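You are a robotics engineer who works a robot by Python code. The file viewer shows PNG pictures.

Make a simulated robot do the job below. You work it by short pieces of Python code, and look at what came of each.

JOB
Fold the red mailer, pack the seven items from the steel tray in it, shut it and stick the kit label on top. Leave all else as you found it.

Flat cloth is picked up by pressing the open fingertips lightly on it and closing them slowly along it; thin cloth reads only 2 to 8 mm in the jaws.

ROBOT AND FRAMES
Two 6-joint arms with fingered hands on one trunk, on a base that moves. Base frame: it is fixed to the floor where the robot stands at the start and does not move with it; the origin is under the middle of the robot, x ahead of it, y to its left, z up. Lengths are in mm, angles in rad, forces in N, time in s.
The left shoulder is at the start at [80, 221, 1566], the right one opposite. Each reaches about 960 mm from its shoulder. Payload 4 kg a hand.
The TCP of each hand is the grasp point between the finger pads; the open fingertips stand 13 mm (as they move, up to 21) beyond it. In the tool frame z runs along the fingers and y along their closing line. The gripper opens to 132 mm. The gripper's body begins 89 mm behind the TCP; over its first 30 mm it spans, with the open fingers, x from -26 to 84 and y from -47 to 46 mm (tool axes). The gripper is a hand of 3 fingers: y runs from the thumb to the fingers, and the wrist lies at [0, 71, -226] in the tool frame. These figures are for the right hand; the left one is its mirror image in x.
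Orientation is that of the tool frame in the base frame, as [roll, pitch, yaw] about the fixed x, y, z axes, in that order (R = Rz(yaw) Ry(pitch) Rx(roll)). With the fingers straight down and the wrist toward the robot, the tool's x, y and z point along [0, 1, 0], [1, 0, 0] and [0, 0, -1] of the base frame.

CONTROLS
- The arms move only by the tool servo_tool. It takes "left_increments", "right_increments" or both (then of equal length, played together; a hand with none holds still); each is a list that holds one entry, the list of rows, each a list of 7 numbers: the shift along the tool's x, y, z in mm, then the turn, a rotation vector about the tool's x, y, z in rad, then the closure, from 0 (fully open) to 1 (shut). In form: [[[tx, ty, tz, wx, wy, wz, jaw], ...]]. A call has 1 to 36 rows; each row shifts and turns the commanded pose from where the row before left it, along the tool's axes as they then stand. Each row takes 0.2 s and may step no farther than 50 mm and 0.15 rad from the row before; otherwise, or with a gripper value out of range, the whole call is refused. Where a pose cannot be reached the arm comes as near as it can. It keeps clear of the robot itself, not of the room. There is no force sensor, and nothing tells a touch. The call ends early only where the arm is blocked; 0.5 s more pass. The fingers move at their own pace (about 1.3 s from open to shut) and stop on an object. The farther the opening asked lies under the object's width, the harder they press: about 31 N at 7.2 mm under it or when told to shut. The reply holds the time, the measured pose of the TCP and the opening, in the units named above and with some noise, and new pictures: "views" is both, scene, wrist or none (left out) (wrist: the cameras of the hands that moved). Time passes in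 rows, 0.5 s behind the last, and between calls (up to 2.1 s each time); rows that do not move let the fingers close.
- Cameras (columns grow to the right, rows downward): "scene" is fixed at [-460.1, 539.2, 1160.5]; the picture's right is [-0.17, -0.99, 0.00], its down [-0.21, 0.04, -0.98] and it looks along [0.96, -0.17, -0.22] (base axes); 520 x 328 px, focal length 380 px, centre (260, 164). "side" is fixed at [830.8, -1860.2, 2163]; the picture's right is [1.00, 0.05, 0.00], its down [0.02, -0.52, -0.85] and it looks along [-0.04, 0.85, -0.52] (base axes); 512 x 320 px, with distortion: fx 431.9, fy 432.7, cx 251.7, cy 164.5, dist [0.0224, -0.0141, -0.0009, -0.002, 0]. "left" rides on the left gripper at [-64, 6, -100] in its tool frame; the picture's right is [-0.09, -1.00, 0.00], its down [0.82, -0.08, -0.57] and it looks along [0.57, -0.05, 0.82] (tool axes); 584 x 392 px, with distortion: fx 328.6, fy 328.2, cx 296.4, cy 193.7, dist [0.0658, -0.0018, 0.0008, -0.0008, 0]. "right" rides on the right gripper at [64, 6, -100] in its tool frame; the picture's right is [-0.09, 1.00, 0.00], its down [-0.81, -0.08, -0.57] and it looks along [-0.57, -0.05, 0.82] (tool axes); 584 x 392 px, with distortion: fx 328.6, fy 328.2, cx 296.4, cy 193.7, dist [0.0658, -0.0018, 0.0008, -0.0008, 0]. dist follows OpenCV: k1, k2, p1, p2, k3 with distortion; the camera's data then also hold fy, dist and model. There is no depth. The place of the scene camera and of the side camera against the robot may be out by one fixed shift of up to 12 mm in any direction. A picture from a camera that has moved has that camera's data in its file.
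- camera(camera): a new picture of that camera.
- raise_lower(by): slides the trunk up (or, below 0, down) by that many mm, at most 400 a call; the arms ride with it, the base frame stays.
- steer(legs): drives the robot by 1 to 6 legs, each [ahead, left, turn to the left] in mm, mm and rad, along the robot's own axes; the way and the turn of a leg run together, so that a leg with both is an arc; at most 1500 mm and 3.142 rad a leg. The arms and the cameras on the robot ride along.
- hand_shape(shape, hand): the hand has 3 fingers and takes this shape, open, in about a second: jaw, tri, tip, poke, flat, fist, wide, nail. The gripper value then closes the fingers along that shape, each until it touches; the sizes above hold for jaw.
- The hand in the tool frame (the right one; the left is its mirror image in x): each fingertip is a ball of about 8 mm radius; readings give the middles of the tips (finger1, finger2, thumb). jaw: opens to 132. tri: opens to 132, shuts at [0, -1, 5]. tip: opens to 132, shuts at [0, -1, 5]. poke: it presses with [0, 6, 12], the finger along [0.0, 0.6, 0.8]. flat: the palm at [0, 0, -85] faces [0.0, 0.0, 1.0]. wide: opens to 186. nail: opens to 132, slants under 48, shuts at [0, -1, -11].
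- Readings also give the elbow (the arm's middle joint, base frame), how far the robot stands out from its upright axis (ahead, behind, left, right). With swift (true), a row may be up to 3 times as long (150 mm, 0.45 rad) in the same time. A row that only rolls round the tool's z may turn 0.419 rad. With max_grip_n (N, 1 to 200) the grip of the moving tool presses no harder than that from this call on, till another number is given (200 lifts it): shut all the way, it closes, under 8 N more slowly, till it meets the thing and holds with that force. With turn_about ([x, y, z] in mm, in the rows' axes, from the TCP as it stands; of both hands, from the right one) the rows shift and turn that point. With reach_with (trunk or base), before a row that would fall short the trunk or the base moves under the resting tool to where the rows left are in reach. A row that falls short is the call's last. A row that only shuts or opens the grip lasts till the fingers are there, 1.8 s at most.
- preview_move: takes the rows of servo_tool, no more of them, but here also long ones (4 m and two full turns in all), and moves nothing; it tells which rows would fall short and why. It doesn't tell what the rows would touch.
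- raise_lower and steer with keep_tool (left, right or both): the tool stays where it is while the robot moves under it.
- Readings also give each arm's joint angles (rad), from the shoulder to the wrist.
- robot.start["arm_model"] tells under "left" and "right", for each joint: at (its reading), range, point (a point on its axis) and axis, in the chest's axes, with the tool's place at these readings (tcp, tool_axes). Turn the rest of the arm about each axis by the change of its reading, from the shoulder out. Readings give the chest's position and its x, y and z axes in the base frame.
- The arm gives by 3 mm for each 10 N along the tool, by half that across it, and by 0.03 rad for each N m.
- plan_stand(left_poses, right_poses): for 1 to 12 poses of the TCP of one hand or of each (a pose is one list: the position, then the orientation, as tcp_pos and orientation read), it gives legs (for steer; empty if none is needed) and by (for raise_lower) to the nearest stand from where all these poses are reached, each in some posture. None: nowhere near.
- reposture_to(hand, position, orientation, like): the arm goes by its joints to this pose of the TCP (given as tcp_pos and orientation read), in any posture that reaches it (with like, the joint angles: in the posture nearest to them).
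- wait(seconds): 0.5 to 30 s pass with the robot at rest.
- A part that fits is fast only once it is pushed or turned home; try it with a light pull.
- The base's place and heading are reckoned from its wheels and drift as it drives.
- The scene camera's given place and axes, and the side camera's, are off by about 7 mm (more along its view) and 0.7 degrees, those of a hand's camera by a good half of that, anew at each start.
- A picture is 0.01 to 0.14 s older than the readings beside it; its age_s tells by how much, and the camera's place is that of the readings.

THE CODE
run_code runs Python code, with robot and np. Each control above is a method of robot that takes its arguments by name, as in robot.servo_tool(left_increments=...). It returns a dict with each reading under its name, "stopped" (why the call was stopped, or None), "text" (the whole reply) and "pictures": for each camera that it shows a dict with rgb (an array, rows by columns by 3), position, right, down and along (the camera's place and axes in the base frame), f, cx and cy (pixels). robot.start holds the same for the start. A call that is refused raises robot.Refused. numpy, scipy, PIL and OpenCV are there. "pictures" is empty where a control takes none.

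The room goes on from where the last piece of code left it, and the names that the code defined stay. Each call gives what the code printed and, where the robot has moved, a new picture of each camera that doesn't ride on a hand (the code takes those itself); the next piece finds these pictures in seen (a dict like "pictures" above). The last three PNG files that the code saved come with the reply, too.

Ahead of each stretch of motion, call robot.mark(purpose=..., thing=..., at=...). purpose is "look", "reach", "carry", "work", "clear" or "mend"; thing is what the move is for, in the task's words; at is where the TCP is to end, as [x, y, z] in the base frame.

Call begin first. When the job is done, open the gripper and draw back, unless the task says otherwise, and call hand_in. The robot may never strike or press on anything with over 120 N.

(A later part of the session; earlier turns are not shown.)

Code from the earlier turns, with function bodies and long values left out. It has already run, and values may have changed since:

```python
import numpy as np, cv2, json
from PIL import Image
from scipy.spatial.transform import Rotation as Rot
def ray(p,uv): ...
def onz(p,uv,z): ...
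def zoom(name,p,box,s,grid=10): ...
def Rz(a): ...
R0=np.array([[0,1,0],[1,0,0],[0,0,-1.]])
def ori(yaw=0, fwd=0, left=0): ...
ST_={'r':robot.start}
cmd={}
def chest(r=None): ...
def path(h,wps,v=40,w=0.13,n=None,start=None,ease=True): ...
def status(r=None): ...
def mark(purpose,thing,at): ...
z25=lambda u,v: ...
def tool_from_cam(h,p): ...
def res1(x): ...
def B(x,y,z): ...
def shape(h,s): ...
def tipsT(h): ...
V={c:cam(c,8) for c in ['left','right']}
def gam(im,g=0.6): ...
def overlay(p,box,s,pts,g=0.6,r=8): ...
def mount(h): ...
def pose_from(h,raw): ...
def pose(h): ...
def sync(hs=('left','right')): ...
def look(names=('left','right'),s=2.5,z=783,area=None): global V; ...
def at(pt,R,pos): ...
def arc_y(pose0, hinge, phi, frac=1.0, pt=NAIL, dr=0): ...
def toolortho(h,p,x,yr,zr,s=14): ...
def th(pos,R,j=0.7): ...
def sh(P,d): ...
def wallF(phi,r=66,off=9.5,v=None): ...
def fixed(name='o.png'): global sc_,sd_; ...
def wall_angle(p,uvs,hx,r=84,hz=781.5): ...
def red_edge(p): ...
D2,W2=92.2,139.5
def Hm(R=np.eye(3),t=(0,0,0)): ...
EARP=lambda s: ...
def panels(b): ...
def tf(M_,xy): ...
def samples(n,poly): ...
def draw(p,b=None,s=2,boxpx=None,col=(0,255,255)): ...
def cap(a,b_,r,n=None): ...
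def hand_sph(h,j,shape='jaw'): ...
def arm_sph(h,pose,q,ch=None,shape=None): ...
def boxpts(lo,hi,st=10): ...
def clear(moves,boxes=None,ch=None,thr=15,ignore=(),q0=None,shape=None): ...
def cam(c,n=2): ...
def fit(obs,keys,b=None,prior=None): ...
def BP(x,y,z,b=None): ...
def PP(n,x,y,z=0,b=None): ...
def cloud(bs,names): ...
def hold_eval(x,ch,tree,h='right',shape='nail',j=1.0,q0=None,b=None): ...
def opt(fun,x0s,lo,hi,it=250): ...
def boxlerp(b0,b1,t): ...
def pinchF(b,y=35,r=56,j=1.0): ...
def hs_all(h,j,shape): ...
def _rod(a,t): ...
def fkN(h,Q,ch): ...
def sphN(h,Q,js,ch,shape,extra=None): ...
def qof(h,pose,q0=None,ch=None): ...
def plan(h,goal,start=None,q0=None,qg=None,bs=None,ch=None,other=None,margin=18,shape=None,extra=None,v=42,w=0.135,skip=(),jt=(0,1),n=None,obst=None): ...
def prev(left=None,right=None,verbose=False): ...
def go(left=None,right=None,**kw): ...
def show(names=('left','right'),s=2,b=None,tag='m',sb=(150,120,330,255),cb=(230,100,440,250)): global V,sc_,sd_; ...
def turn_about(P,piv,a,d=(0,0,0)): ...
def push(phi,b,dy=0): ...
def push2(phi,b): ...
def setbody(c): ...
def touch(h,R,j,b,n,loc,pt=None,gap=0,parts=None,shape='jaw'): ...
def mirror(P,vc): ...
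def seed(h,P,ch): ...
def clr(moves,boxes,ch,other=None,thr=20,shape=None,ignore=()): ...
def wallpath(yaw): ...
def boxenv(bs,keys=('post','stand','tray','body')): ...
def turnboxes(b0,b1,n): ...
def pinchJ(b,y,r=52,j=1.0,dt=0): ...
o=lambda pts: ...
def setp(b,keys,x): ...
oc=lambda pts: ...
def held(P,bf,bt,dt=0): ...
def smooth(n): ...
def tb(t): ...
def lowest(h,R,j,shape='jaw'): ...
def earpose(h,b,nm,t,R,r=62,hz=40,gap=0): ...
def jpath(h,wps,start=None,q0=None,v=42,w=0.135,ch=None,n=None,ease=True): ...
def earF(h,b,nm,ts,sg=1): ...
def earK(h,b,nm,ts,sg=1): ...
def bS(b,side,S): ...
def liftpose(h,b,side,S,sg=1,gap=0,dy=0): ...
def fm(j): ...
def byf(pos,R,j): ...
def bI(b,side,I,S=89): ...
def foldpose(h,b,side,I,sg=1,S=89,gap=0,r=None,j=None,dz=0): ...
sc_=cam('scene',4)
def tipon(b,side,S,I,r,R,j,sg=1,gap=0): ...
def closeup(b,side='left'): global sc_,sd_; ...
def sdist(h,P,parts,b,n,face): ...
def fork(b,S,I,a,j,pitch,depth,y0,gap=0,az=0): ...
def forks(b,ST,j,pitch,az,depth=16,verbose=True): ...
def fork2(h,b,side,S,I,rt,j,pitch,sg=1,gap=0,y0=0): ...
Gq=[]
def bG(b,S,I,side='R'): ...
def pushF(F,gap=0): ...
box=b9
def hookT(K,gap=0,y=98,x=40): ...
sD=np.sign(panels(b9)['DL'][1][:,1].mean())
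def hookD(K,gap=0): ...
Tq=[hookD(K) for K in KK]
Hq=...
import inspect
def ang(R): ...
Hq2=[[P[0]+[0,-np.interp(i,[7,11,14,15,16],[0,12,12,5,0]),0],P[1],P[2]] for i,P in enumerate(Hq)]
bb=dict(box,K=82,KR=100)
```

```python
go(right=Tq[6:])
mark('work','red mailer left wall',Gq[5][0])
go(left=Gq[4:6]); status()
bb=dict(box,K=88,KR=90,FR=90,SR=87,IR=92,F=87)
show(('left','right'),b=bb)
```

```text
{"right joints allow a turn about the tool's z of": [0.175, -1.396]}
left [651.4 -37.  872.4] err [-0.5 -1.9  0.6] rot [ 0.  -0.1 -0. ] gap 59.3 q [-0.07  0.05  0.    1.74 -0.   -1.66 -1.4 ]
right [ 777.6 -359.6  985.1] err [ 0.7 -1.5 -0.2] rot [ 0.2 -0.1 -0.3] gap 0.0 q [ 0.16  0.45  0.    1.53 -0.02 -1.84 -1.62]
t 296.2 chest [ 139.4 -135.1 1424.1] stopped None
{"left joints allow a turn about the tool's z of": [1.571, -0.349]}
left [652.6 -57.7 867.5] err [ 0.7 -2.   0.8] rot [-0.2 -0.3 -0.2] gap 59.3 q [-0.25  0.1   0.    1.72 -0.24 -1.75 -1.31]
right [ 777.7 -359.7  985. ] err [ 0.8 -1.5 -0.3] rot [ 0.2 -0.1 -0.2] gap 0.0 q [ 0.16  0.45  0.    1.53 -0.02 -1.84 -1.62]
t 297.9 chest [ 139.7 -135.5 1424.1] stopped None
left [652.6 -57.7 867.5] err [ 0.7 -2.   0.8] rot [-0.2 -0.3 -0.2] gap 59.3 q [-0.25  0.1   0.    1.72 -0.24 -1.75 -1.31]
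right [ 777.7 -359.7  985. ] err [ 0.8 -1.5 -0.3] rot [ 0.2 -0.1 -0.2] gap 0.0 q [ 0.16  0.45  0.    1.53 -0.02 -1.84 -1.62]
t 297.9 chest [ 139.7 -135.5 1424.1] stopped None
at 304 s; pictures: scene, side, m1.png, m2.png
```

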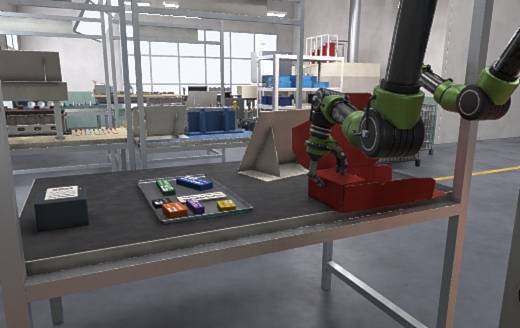

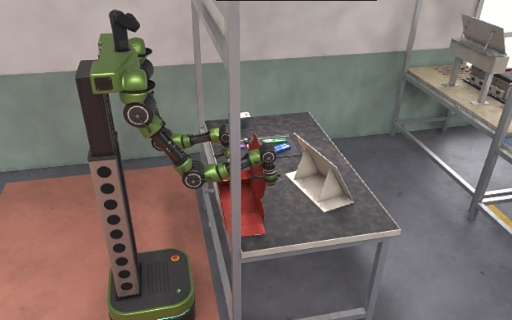

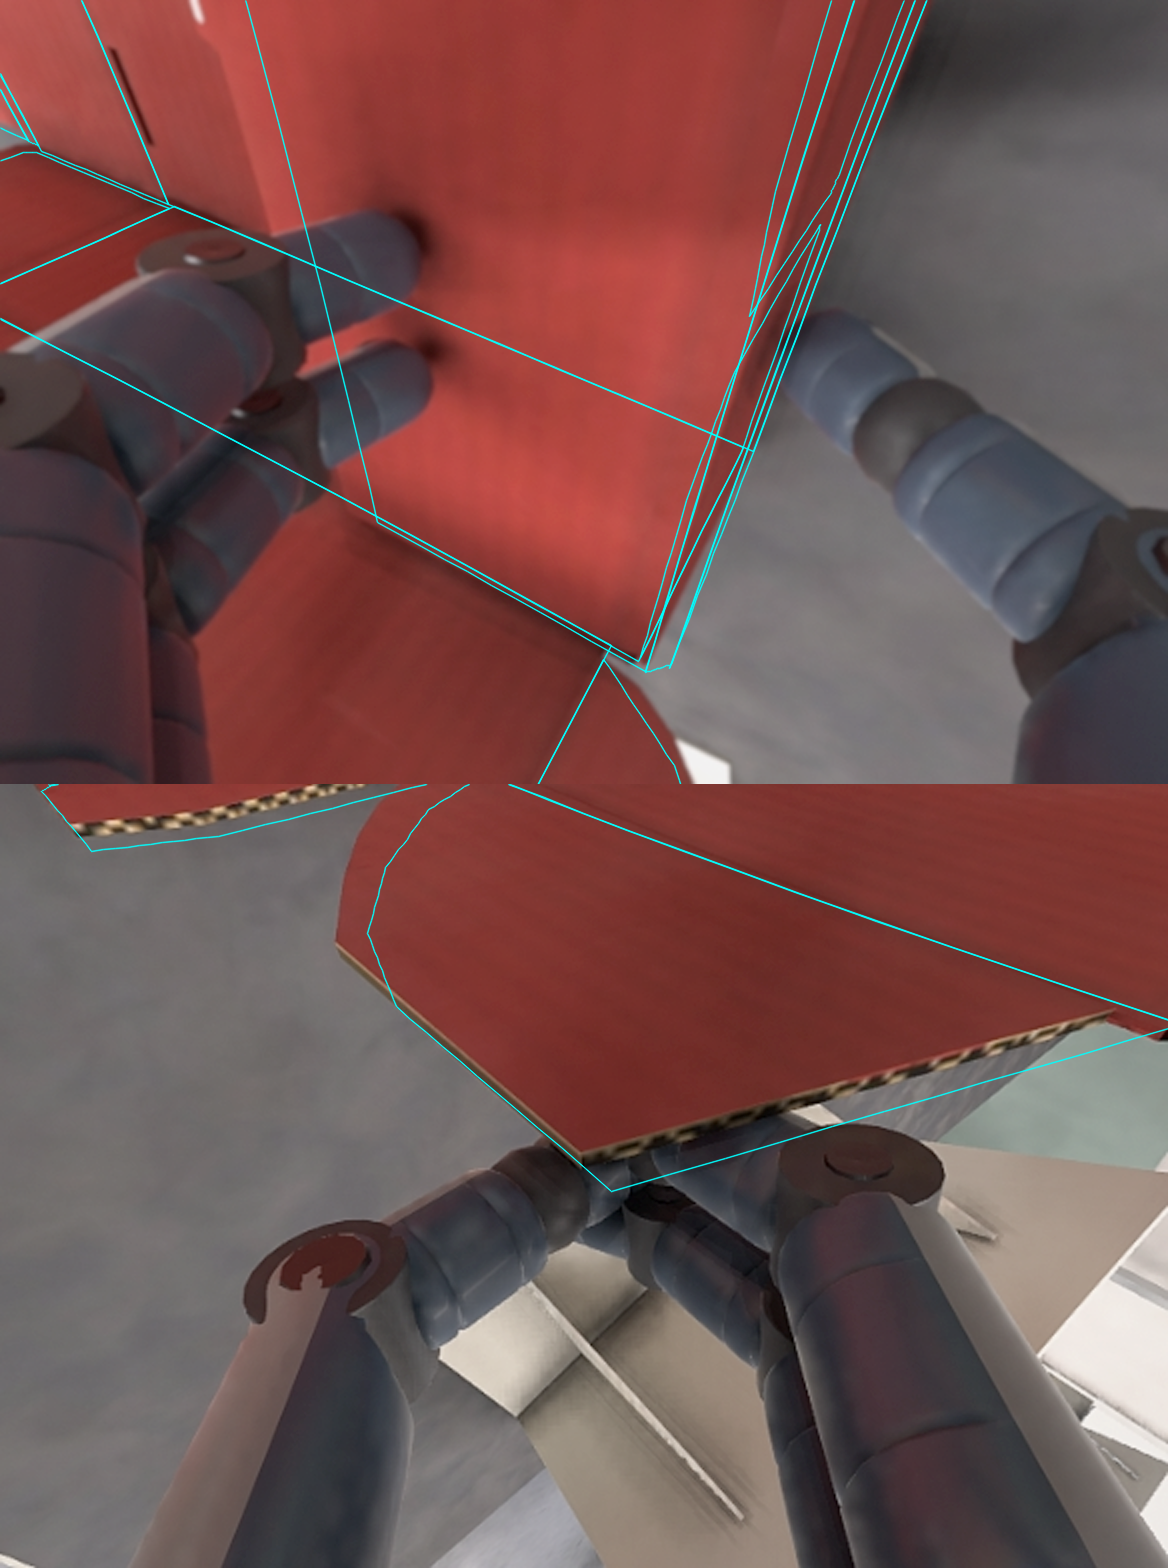

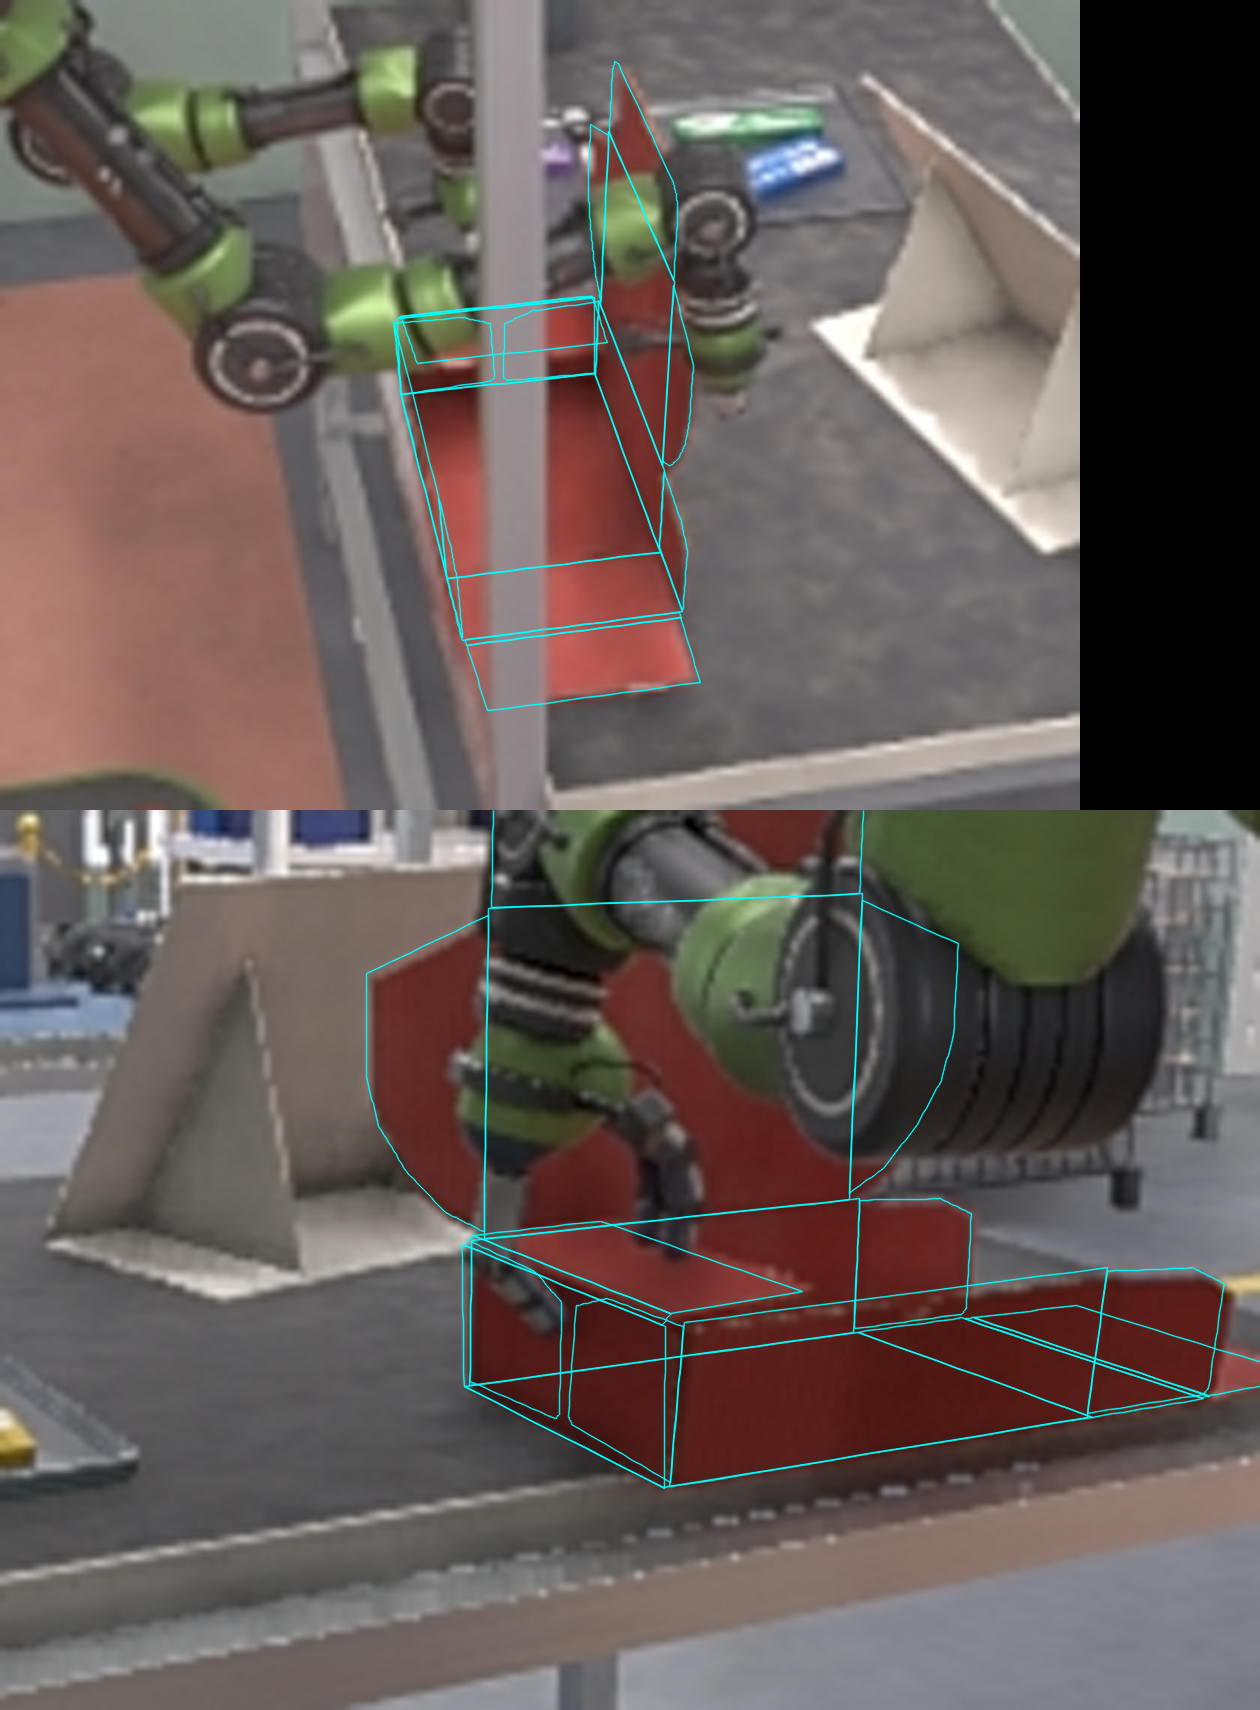

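```python
go(left=[[P[0]+[0,2.0,-0.5],P[1],P[2]] for P in Gq[6:]]); status()
bb=dict(box,K=88,KR=90,FR=90,SR=89,IR=124,F=88)
show(('left',),b=bb); print(tipsT('left').round(1))
```

```text
{"left joints allow a turn about the tool's z of": [1.571, -0.349]}
left [652.1 -63.5 835.8] err [ 0.1 -2.6  0.2] rot [-0.1 -0.  -0.2] gap 59.7 q [-0.39  0.17  0.    1.54 -0.49 -1.8  -1.24]
right [ 777.6 -359.9  984.9] err [ 0.7 -1.7 -0.4] rot [ 0.2 -0.1 -0.2] gap 0.0 q [ 0.16  0.45  0.    1.53 -0.02 -1.84 -1.62]
t 307.7 chest [ 139.8 -135.7 1424.1] stopped None
left [652.1 -63.5 835.8] err [ 0.1 -2.6  0.2] rot [-0.1 -0.  -0.2] gap 59.7 q [-0.39  0.17  0.    1.54 -0.49 -1.8  -1.24]
right [ 777.6 -359.9  984.9] err [ 0.7 -1.7 -0.4] rot [ 0.2 -0.1 -0.2] gap 0.0 q [ 0.16  0.45  0.    1.53 -0.02 -1.84 -1.62]
t 307.7 chest [ 139.8 -135.7 1424.1] stopped None
[[ 640.3 -103.1  838.2]
 [ 663.6 -100.5  839.6]
 [ 652.9  -26.7  824.1]]
at 313 s; pictures: scene, side, m1.png, m2.png
```

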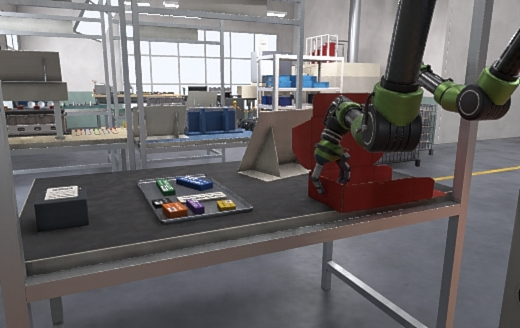

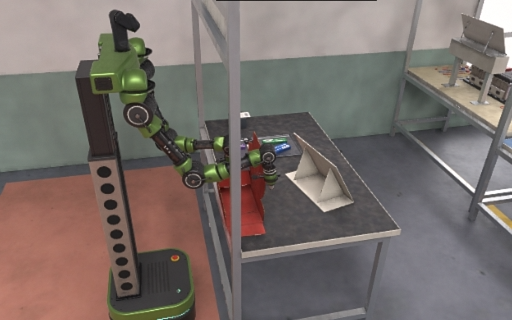

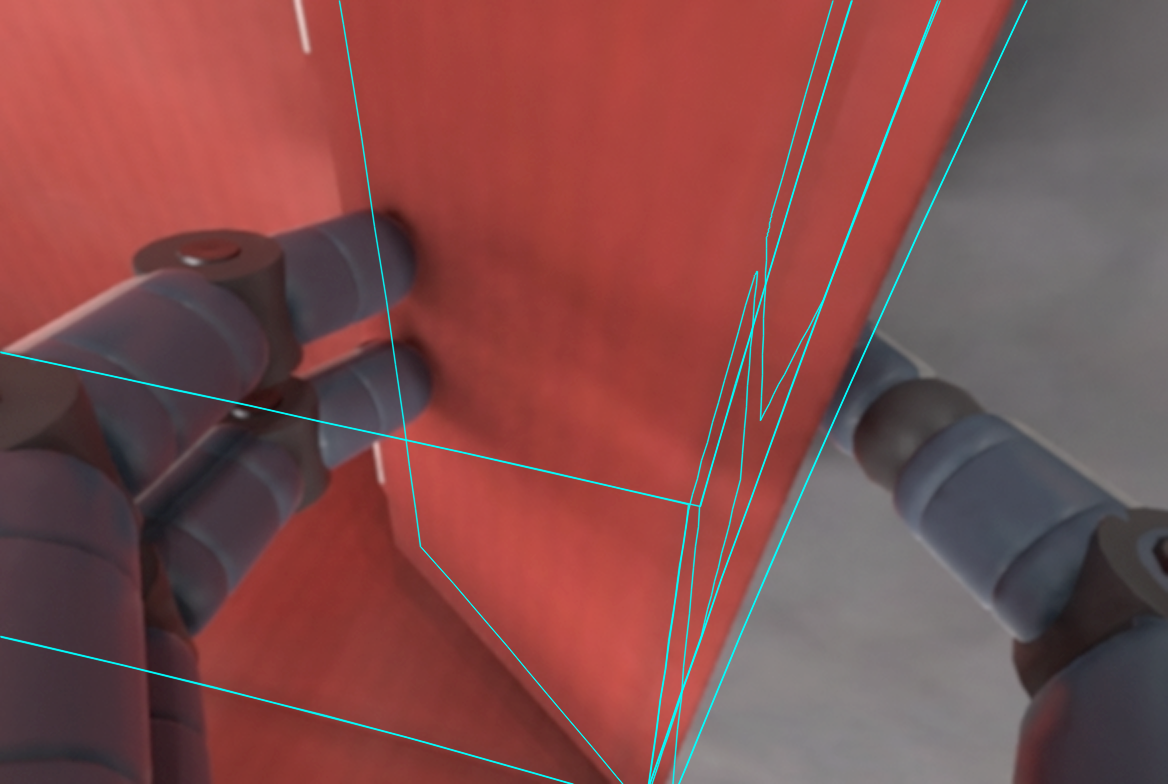

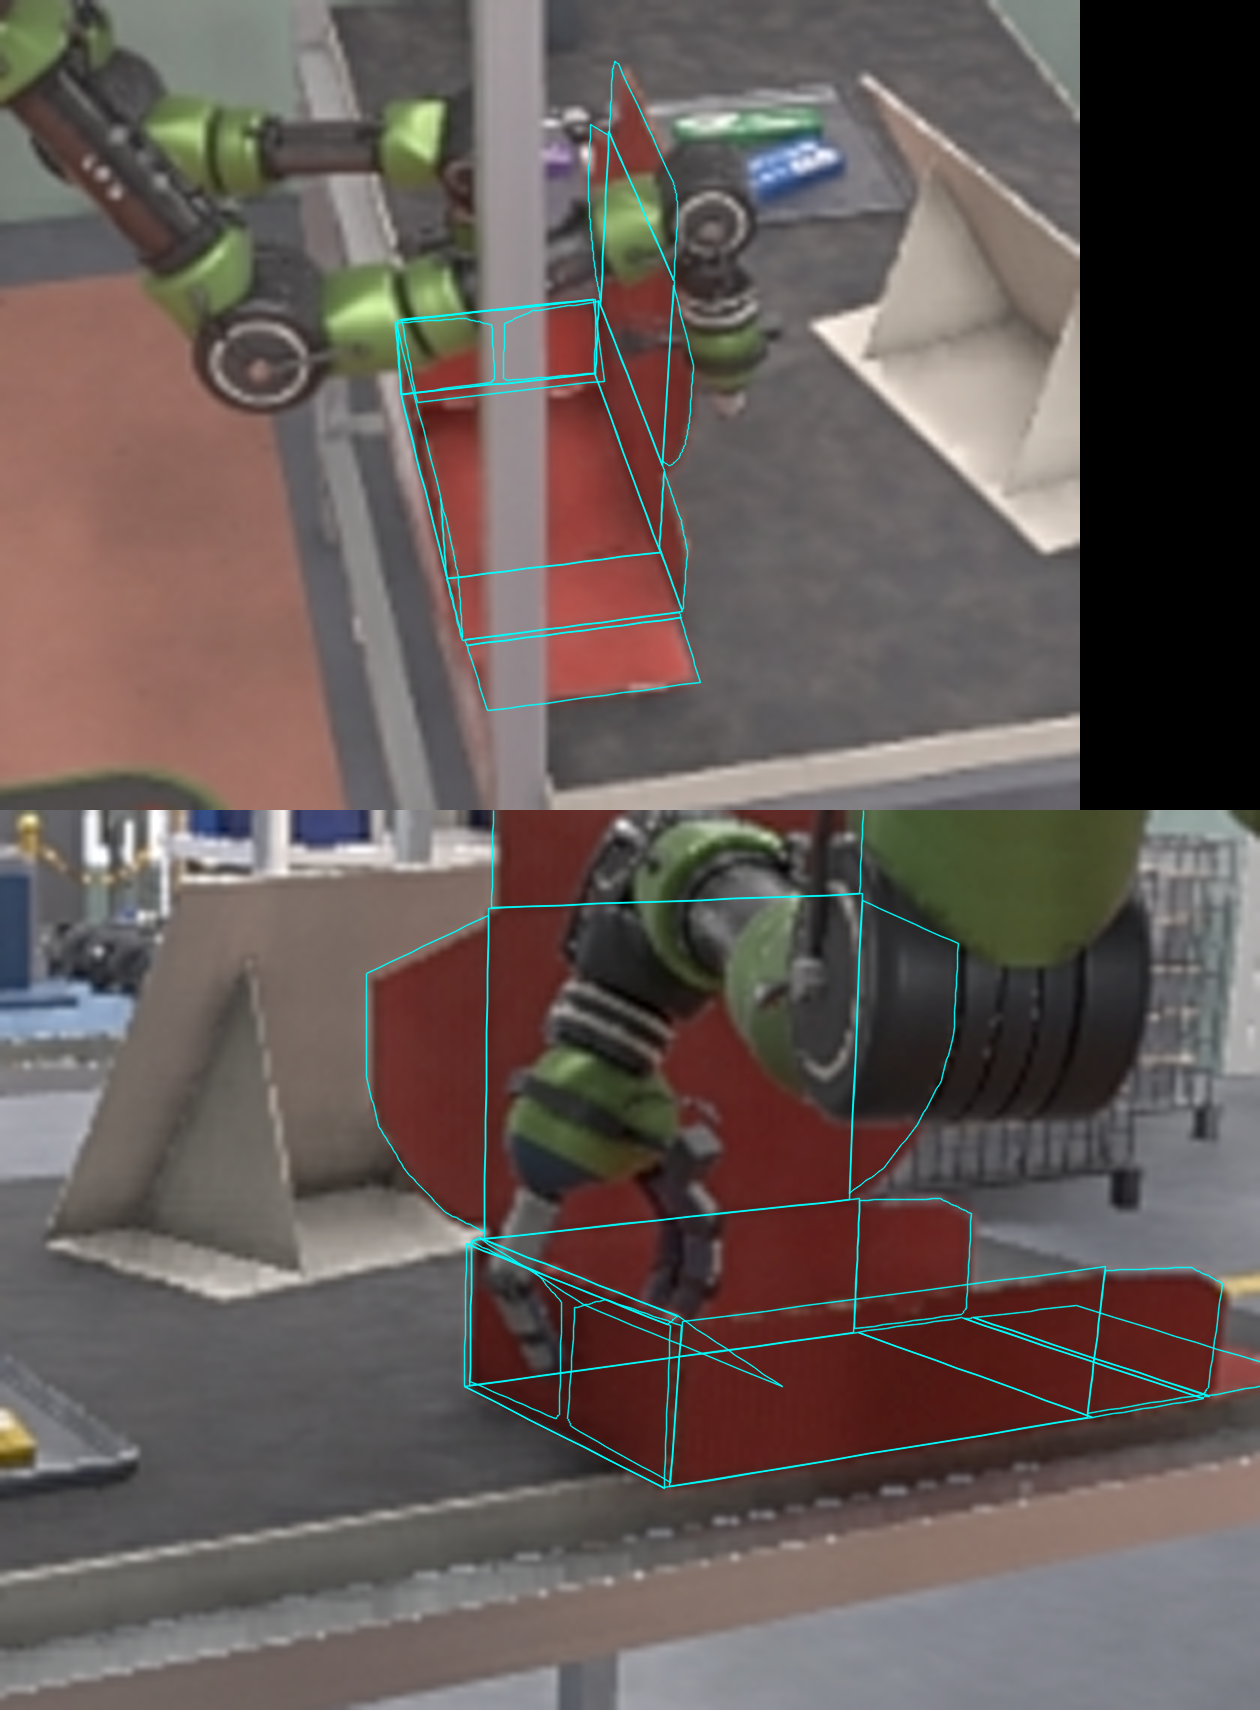

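```python
def pinchpose(h,b,side,I,r,lean,pitch,sg=1,S=90):
    bb=dict(b,**{'S'+side:S,'I'+side:I}); R=Rz(b['a']+180)@ori(-90*sg,pitch,lean*sg)
    p=PP('I'+side,r,0,-9.0,bb); M_=panels(bb)['S'+side][0]; d=((p-M_[:3,3])@M_[:3,2]+9.0)/abs(R[:,1]@M_[:3,2]); j=(149-d)/132
    return byf(p,R,j)
bP=dict(box,K=88,KR=90,FR=90,SR=90,IR=122,F=88)
PQ=[pinchpose('left',bP,'R',I,r,l,5) for I,r,l in [(122,68,-12.3),(134,66,-10),(148,63,-7),(163,60,-3),(180,58,0)]]
for P in PQ: print(P[0].round(1),round(P[2],2))
print(cmd['left'][0])
clr(dict(left=PQ),[dict(bP,IR=I) for I in (122,134,148,163,180)],chest(),other=dict(right=cmd['right']))
print(ST_['r']['text'][:1500])
```

```text
[652.  -65.2 834.7] 0.53
[652.1 -61.2 825.5] 0.6
[652.1 -55.3 818. ] 0.7
[652.2 -48.3 813.5] 0.81
[652.3 -40.  810.3] 0.94
[652.05 -60.94 835.62]
r.f1-DL -1@4 | l.f1tip-IR 0@1 | l.f2tip-IR 1@4 | l.thtip-SR 1@4 | l.f1tip-FR 4@4 | l.f2tip-KR 4@4 | l.thtip-FR 5@4 | l.thtip-KR 5@4 | r.f1tip-DL 5@0 | l.f1tip-SR 8@4 | l.f2tip-SR 8@4 | l.thtip-IR 8@4 | l.f1tip-KR 12@4 | l.f2tip-FR 12@4 | l.f1tip-base 15@4 | l.f1-IR 15@4 | l.f2-IR 15@4 | l.th-SR 15@4 | r.th-DL 15@0 | l.f2tip-base 17@4 | l.thtip-base 17@4 | r.thtip-DL 17@0 | l.f1-FR 18@4 | l.f2-KR 18@4 | l.th-FR 18@4 | l.th-KR 19@4
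{'left': ('miss 0.0 margin 0.21', [-0.44, 0.22, 0.0, 1.37, -0.68, -1.8, -1.19]), 'right': ('miss 0.0 margin 0.17', [0.16, 0.46, 0.0, 1.51, -0.02, -1.83, -1.63])}
time_s: 307.7
left_tcp_pos: [645.5, 112.5, 835.8]
left_orientation: [2.925, -0.086, 0.277]
left_finger_gap: 59.7
left_shape: jaw
left_fingertips: [[-11.9, 39.3, 5.1], [11.5, 36.8, 5.2], [0.0, -38.5, 3.6]]
left_joint angles: [-0.386, 0.173, 0.0, 1.541, -0.487, -1.801, -1.244]
left_elbow: [288.3, 128.4, 1063.6]
right_tcp_pos: [845.4, -139.7, 984.9]
right_orientation: [2.467, 0.138, -2.984]
right_finger_gap: 0.0
right_shape: jaw
right_fingertips: [[11.9, -4.9, 0.1], [-12.0, -6.3, -0.5], [0.4, 5.0, -0.1]]
right_joint angles: [0.159, 0.45, 0.0, 1.532, -0.017, -1.843, -1.625]
right_elbow: [498.6, -264.3, 1104.7]
left joints allow a turn about the tool's z of: [1.571, -0.349]
trunk travel left (down, up): [-676.0, 164.0]
robot x, y, heading: [170.9, -93.9, 0.262]
stands out: [663.0, 290.0, 313.0, 353.0]
chest position: [170.9, -93.6, 1424.1]
chest axes: [[0.9644, 0.2643, -0.0025], [-0.2643, 0.9644, 0.0007], [0.0026, 0.0, 1.0]]
at 313 s; pictures: none, as the robot has not moved
```

```python
off=np.array([0,2.6,0])
Q=[[P[0]+off,P[1],j] for P,j in zip(PQ[1:],[0.64,0.76,0.88,1.0])]
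mark('work','red mailer left wall',Q[-1][0])
r=go(left=Q+[Q[-1]],tol=18); status()
bb=dict(box,K=89,KR=90,FR=90,SR=90,IR=180,F=89)
show(('left',),b=bb); print(tipsT('left').round(1)); print(ST_['r']['text'][-400:])
```

```text
{"left joints allow a turn about the tool's z of": [1.745, -0.349]}
left [652.4 -37.5 809.5] err [ 0.1 -0.  -0.8] rot [-0.1 -0.2 -0.1] gap 27.8 q [-0.44  0.2   0.    1.4  -0.68 -1.8  -1.2 ]
right [ 777.  -359.9  984.8] err [ 0.1 -1.8 -0.5] rot [ 0.2 -0.1 -0.2] gap 0.0 q [ 0.16  0.45  0.    1.54 -0.02 -1.84 -1.62]
t 316.4 chest [ 140.  -135.6 1424.1] stopped None
left [652.4 -37.5 809.5] err [ 0.1 -0.  -0.8] rot [-0.1 -0.2 -0.1] gap 27.8 q [-0.44  0.2   0.    1.4  -0.68 -1.8  -1.2 ]
right [ 777.  -359.9  984.8] err [ 0.1 -1.8 -0.5] rot [ 0.2 -0.1 -0.2] gap 0.0 q [ 0.16  0.45  0.    1.54 -0.02 -1.84 -1.62]
t 316.4 chest [ 140.  -135.6 1424.1] stopped None
[[640.9 -59.7 803.2]
 [664.9 -58.  805.7]
 [652.9 -18.8 807.3]]
449, 0.0, 1.536, -0.017, -1.845, -1.625]
right_elbow: [496.7, -262.0, 1101.9]
left joints allow a turn about the tool's z of: [1.745, -0.349]
trunk travel left (down, up): [-676.0, 164.0]
robot x, y, heading: [170.9, -93.9, 0.262]
stands out: [662.0, 290.0, 315.0, 353.0]
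chest position: [171.1, -93.4, 1424.1]
chest axes: [[0.9644, 0.2643, -0.0027], [-0.2643, 0.9645, 0.0006], [0.0027, 0.0001, 1.0]]
at 321 s; pictures: scene, side, m1.png, m2.png
```

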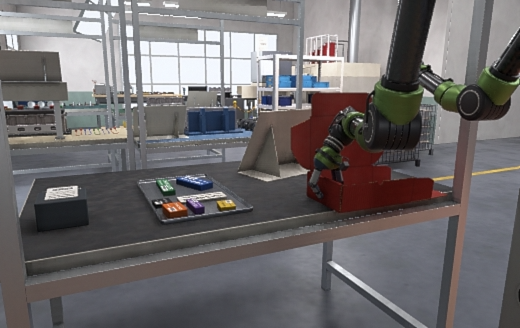

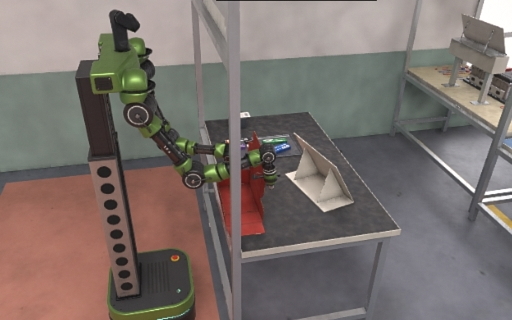

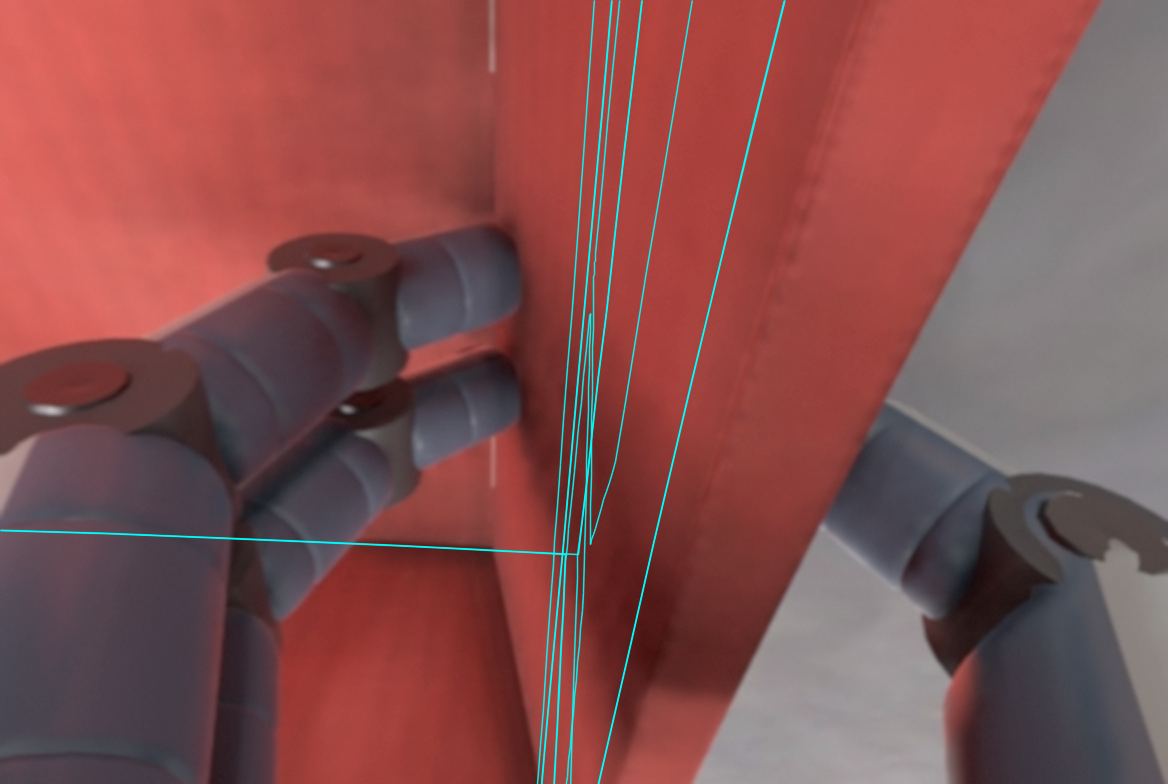

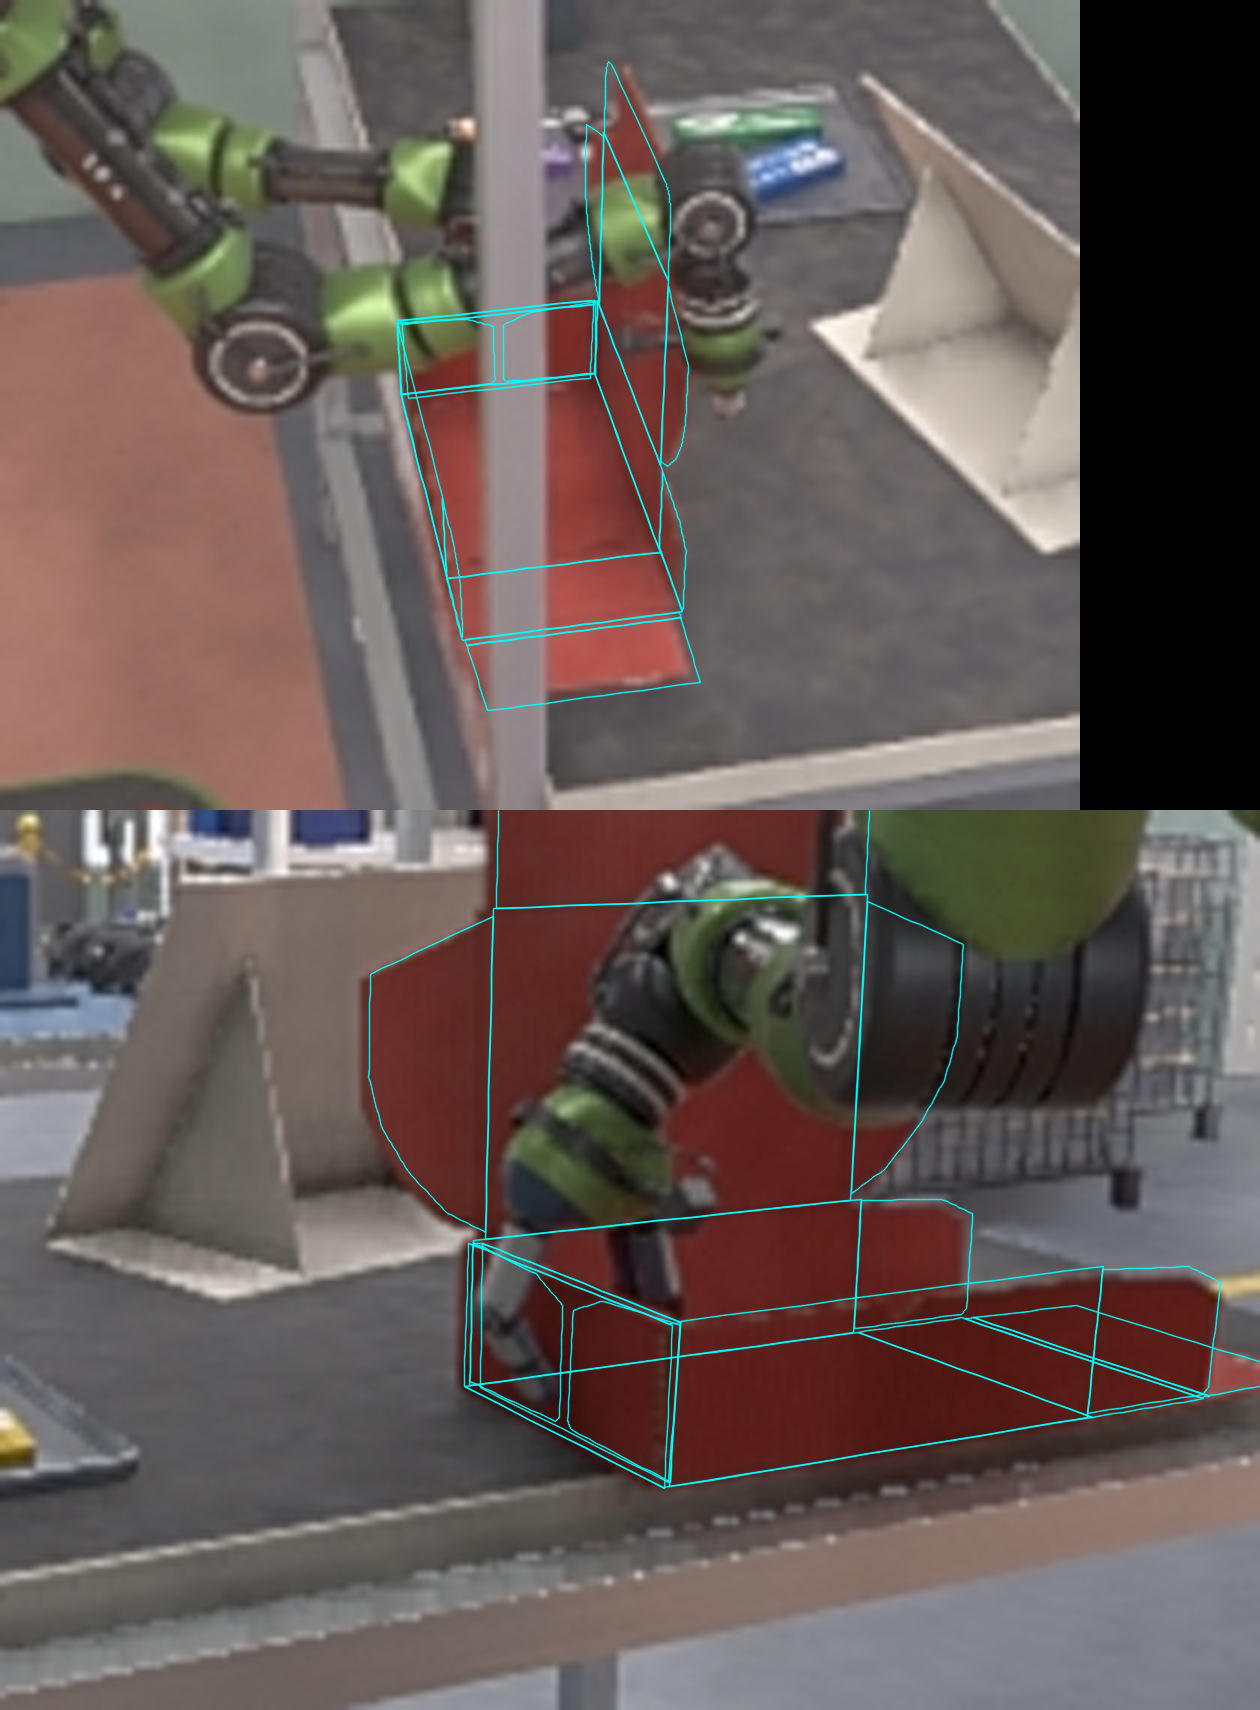

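```python
src=inspect.getsource(panels).replace("M2=child(MS,(82,0,0),0,b['I'+n]/2)","J=b.get('J'+n,b['I'+n]/2); M2=child(MS,(82,0,0),0,J)").replace("child(M2,(7,0,0),0,b['I'+n]/2)","child(M2,(7,0,0),0,b['I'+n]-J)")
print(src[-420:])
import linecache
def defsrc(src,name):
    fn=f'<{name}>'; linecache.cache[fn]=(len(src),None,src.splitlines(True),fn); exec(compile(src,fn,'exec'),globals())
defsrc(src,'panels')
L=V['left']
print('foot',onz(L,(493/2,50/2),782).round(1),onz(L,(493/2,460/2),782).round(1),onz(L,(497/2,552/2),782).round(1),onz(L,(380/2,545/2),782).round(1))
im=gam(zoom(None,L,(130,0,584,392),3,20),0.7); Image.fromarray(im).save('z1.png')
a=gam(zoom(None,sc_,(295,150,385,225),10,10),0.55); Image.fromarray(a).save('z2.png')
print(L['position'].round(1))
```

```text
s in (('DL',-1),('DR',1)):
        P[n]=(child(ML,(0,128*s,0),90*s,b[n]),np.array([[0,4],[25,17],[50,42],[67,68],[75,95],[75,150],[0,178]])*[1,-s])
    for n,s in (('L',1),('R',-1)):
        MS=child(M0,(0,W2*s,0),90*s,b['S'+n]); P['S'+n]=(MS,rect(82,92.5))
        J=b.get('J'+n,b['I'+n]/2); M2=child(MS,(82,0,0),0,J); P['s'+n]=(M2,rect(7,90)); P['I'+n]=(child(M2,(7,0,0),0,b['I'+n]-J),rect(82,89.5,86.5))
    return P

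foot [613.9 -58.2 782. ] [706.9 -60.5 782. ] [744.9 -60.1 782. ] [744.  -92.6 782. ]
[585.4 -43.9 894.6]
at 321 s; pictures: z1.png, z2.png
```

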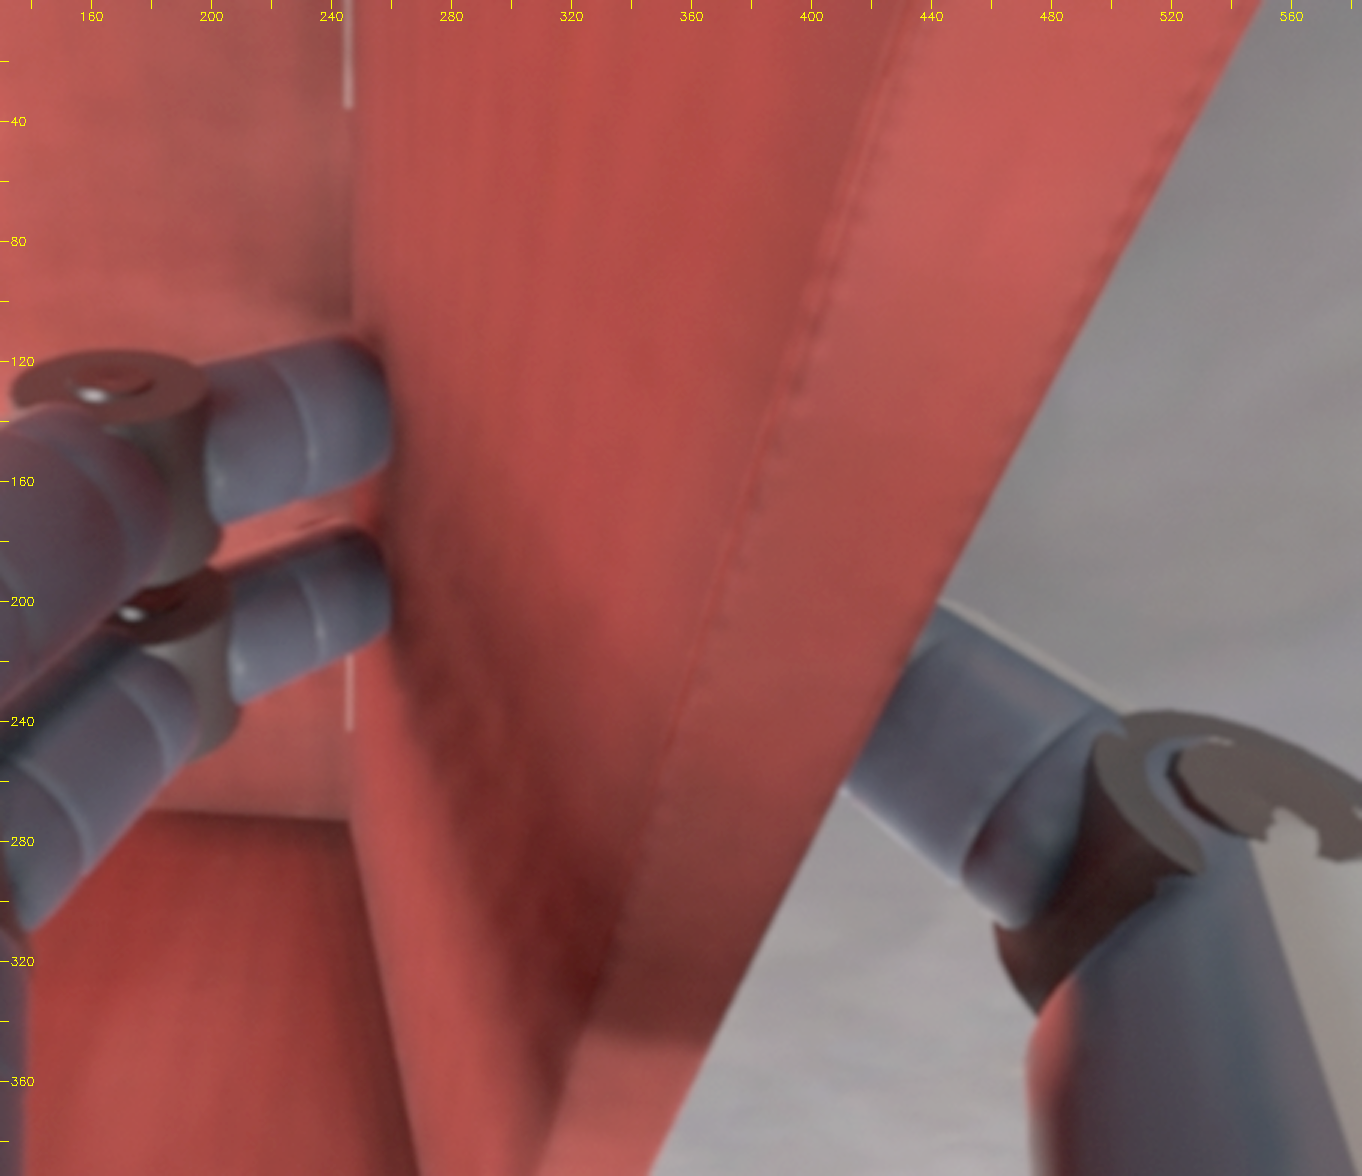

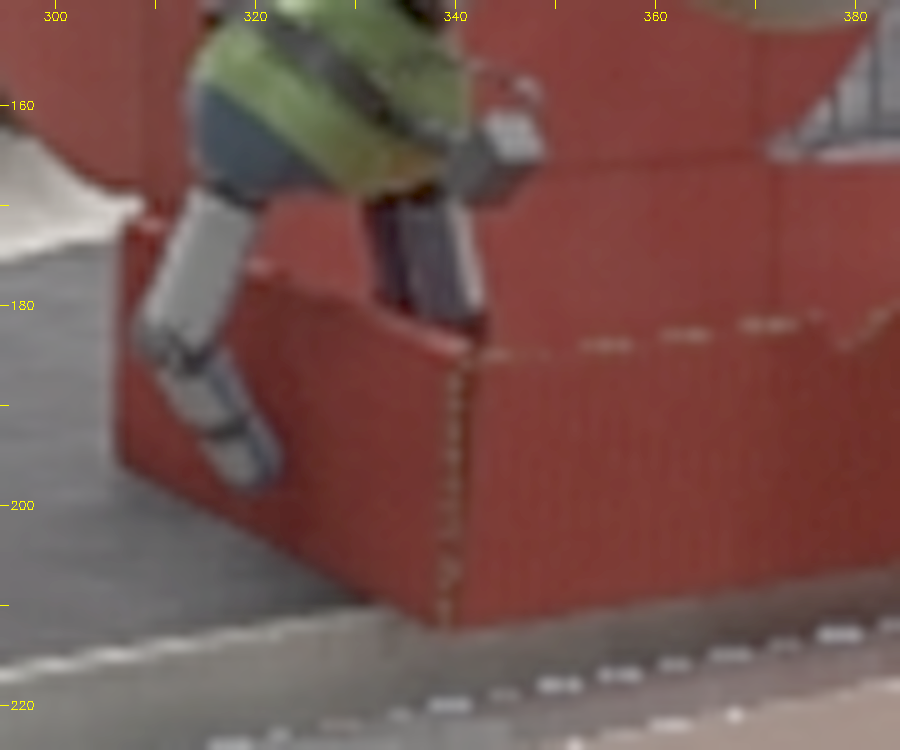

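```python
def z3(pts,x0=130,y0=0,s=3): return [((x/s+x0),(y/s+y0)) for x,y in pts]
outer=z3([(1262,2),(1100,295),(935,600),(800,868),(650,1170)]); inner=z3([(895,10),(812,300),(720,600),(640,860),(540,1170)])
foot=z3([(356,150),(356,300),(353,780)]); fedge=z3([(355,830),(385,1000),(420,1170)]); kb=z3([(160,810),(340,820)])
for nm,pts in (('outer',outer),('inner',inner)):
    ds=[ray(L,np.array(p)-.5) for p in pts]; print(nm,[ (round(d[1]/-d[2],3)) for d in ds],[round(d[0]/-d[2],2) for d in ds])
b0=dict(box,K=88,KR=90,FR=90,SR=90,IR=165,JR=120,F=88); b0['c']=box['c']+[0,8,0]
th=tipsT('left')
obs=[(L,1,'SR',[(82.6,-90,-0.8),(82.6,90,-0.8)],outer),(L,1,'IR',[(0,-90,-0.8),(0,90,-0.8)],inner),(L,1,'IR',[(82,-90,-0.8),(82,90,-0.8)],foot),(L,1,'base',[(-D2+0.8,-90,0.8),(-D2+0.8,90,0.8)],kb)]
for v0 in (-170,-168,-166):
    b1=fit(obs,['u','a','SR','IR','JR'],dict(b0,c=np.array([651.5,v0,781.3])))
    print(v0,'thumb dist',(-(th[2]-panels(b1)['SR'][0][:3,3])@panels(b1)['SR'][0][:3,2]).round(1),'fingers',(-(th[:2]-panels(b1)['IR'][0][:3,3])@panels(b1)['IR'][0][:3,2]).round(1),'foot',PP('IR',82,0,0,b1).round(1))
```

```text
outer [0.654, 0.647, 0.634, 0.623, 0.59] [0.15, 0.41, 0.83, 1.46, 2.8]
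inner [0.349, 0.355, 0.352, 0.345, 0.309] [0.17, 0.43, 0.86, 1.46, 2.83]
{'u': 648.6, 'a': -181.0, 'SR': 86.7, 'IR': 164.8, 'JR': 124.5} rms px 0.9
-170 thumb dist 10.3 fingers [8.8 7.5] foot [650.7 -57.8 781.8]
{'u': 648.7, 'a': -181.0, 'SR': 88.1, 'IR': 163.4, 'JR': 124.0} rms px 0.9
-168 thumb dist 8.9 fingers [8.8 7.5] foot [650.7 -57.8 781.8]
{'u': 648.7, 'a': -181.0, 'SR': 89.5, 'IR': 161.9, 'JR': 123.0} rms px 0.9
-166 thumb dist 7.6 fingers [8.8 7.5] foot [650.7 -57.8 781.8]
at 321 s; pictures: none, as the robot has not moved
```

```python
box=fit(obs,['u','a','SR','IR','JR'],dict(b0,c=np.array([651.5,-168,781.3])))
RHO=ori(90,0,20); PH=box['c']+[3,-50,0]; PH[2]=797
W=[(np.array([792,-395,982.]),ori(90,10,38),1.0),(np.array([775,-432,972.]),ori(90,10,36),1.0),(np.array([700,-415,935.]),ori(90,10,32),1.0),(np.array([660,-310,870.]),ori(90,4,25),1.0),(PH+[0,-6,18],RHO,1.0),(PH,RHO,1.0)]
Q=path('right',W); print(len(Q))
clr(dict(right=Q),[dict(box,K=86)],chest(),other=dict(left=cmd['left']),thr=25); print(prev(right=Q))
```

```text
{'u': 648.7, 'a': -181.0, 'SR': 88.1, 'IR': 163.4, 'JR': 124.0} rms px 0.9
12
l.f1tip-IR -6@11 | l.f2tip-IR -6@0 | l.thtip-SR -6@11 | l.thtip-KR -4@0 | l.th-SR -3@0 | l.f1tip-FR -2@0 | l.f2tip-KR -2@0 | l.thtip-FR -2@11 | l.f1-IR -1@0 | l.f2-IR 0@11 | l.f1tip-SR 2@0 | l.f2tip-SR 3@11 | l.th-FR 3@11 | l.th-KR 3@0 | l.thtip-IR 4@0 | r.thtip-base 4@11 | r.f1tip-base 5@11 | r.f2tip-base 5@11 | l.f1tip-KR 8@0 | r.f1-DL 8@0 | r.th-base 10@11 | l.f2tip-FR 11@11 | r.th-table 11@11 | l.f1-FR 12@0 | l.f2-KR 12@0 | l.th-IR 13@11 | r.f1tip-DL 13@0 | l.th-sR 14@0 | l.f1tip-base 17@11 | l.f1-SR 17@0 | l.f2-SR 17@0 | l.f1-KR 18@0 | l.f2-FR 18@0 | l.thtip-base 18@11 | l.arm-right arm 18@11 | l.f2tip-base 19@11 | r.f1-base 22@11 | r.f2-base 22@11 | r.f1-table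 23@11 | r.f2-table 23@11
{'right': ('miss 0.0 margin 0.20', [-0.28, 0.2, 0.0, 1.39, -0.34, -1.68, -1.31]), 'left': ('miss 0.0 margin 0.21', [-0.43, 0.21, 0.0, 1.38, -0.68, -1.79, -1.2])}
True
at 324 s; pictures: scene, side
```

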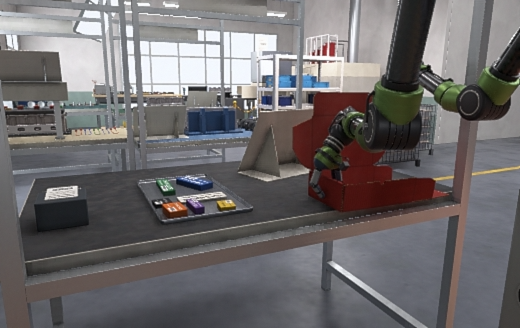

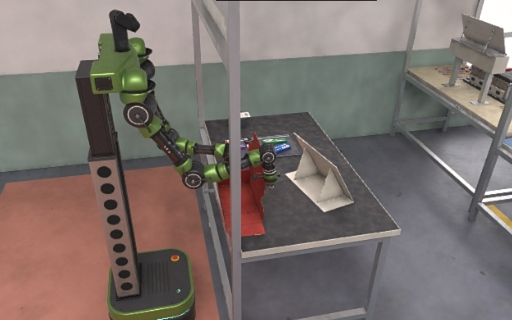

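```python
RHO=ori(90,0,25); PH=box['c']+[3,-62,0]; PH[2]=797
W=[(np.array([792,-395,982.]),ori(90,10,38),1.0),(np.array([775,-434,972.]),ori(90,10,36),1.0),(np.array([700,-417,935.]),ori(90,10,32),1.0),(np.array([660,-315,870.]),ori(90,4,27),1.0),(PH+[0,-6,18],RHO,1.0),(PH,RHO,1.0)]
Q=path('right',W)+[[PH+[0,0,-5],RHO,1.0],[PH+[0,0,-9],RHO,1.0]]
mark('reach','red mailer base',Q[-1][0])
go(right=Q,tol=18); status(); print(tipsT('right').round(1),tipsT('left').round(1))
show(('left','right'),b=box)
```

```text
{"right joints allow a turn about the tool's z of": [0.873, -1.396]}
left [651.8 -35.6 808. ] err [-0.5  1.8 -2.3] rot [ 0.  -0.2 -0.2] gap 14.0 q [-0.44  0.2   0.    1.39 -0.68 -1.79 -1.2 ]
right [ 652.5 -231.6  794.4] err [ 0.8 -1.6  6.4] rot [ 0.3 -0.1 -0.1] gap 0.0 q [-0.21  0.18  0.    1.41 -0.25 -1.64 -1.37]
t 328.3 chest [ 137.1 -134.5 1423.1] stopped None
left [651.8 -35.6 808. ] err [-0.5  1.8 -2.3] rot [ 0.  -0.2 -0.2] gap 14.0 q [-0.44  0.2   0.    1.39 -0.68 -1.79 -1.2 ]
right [ 652.5 -231.6  794.4] err [ 0.8 -1.6  6.4] rot [ 0.3 -0.1 -0.1] gap 0.0 q [-0.21  0.18  0.    1.41 -0.25 -1.64 -1.37]
t 328.3 chest [ 137.1 -134.5 1423.1] stopped None
[[ 639.6 -236.3  791.8]
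 [ 664.5 -237.5  792.2]
 [ 652.6 -227.3  797.4]] [[639.9 -47.4 803.9]
 [664.3 -47.4 805.2]
 [651.2 -26.1 806.6]]
at 335 s; pictures: scene, side, m1.png, m2.png
```

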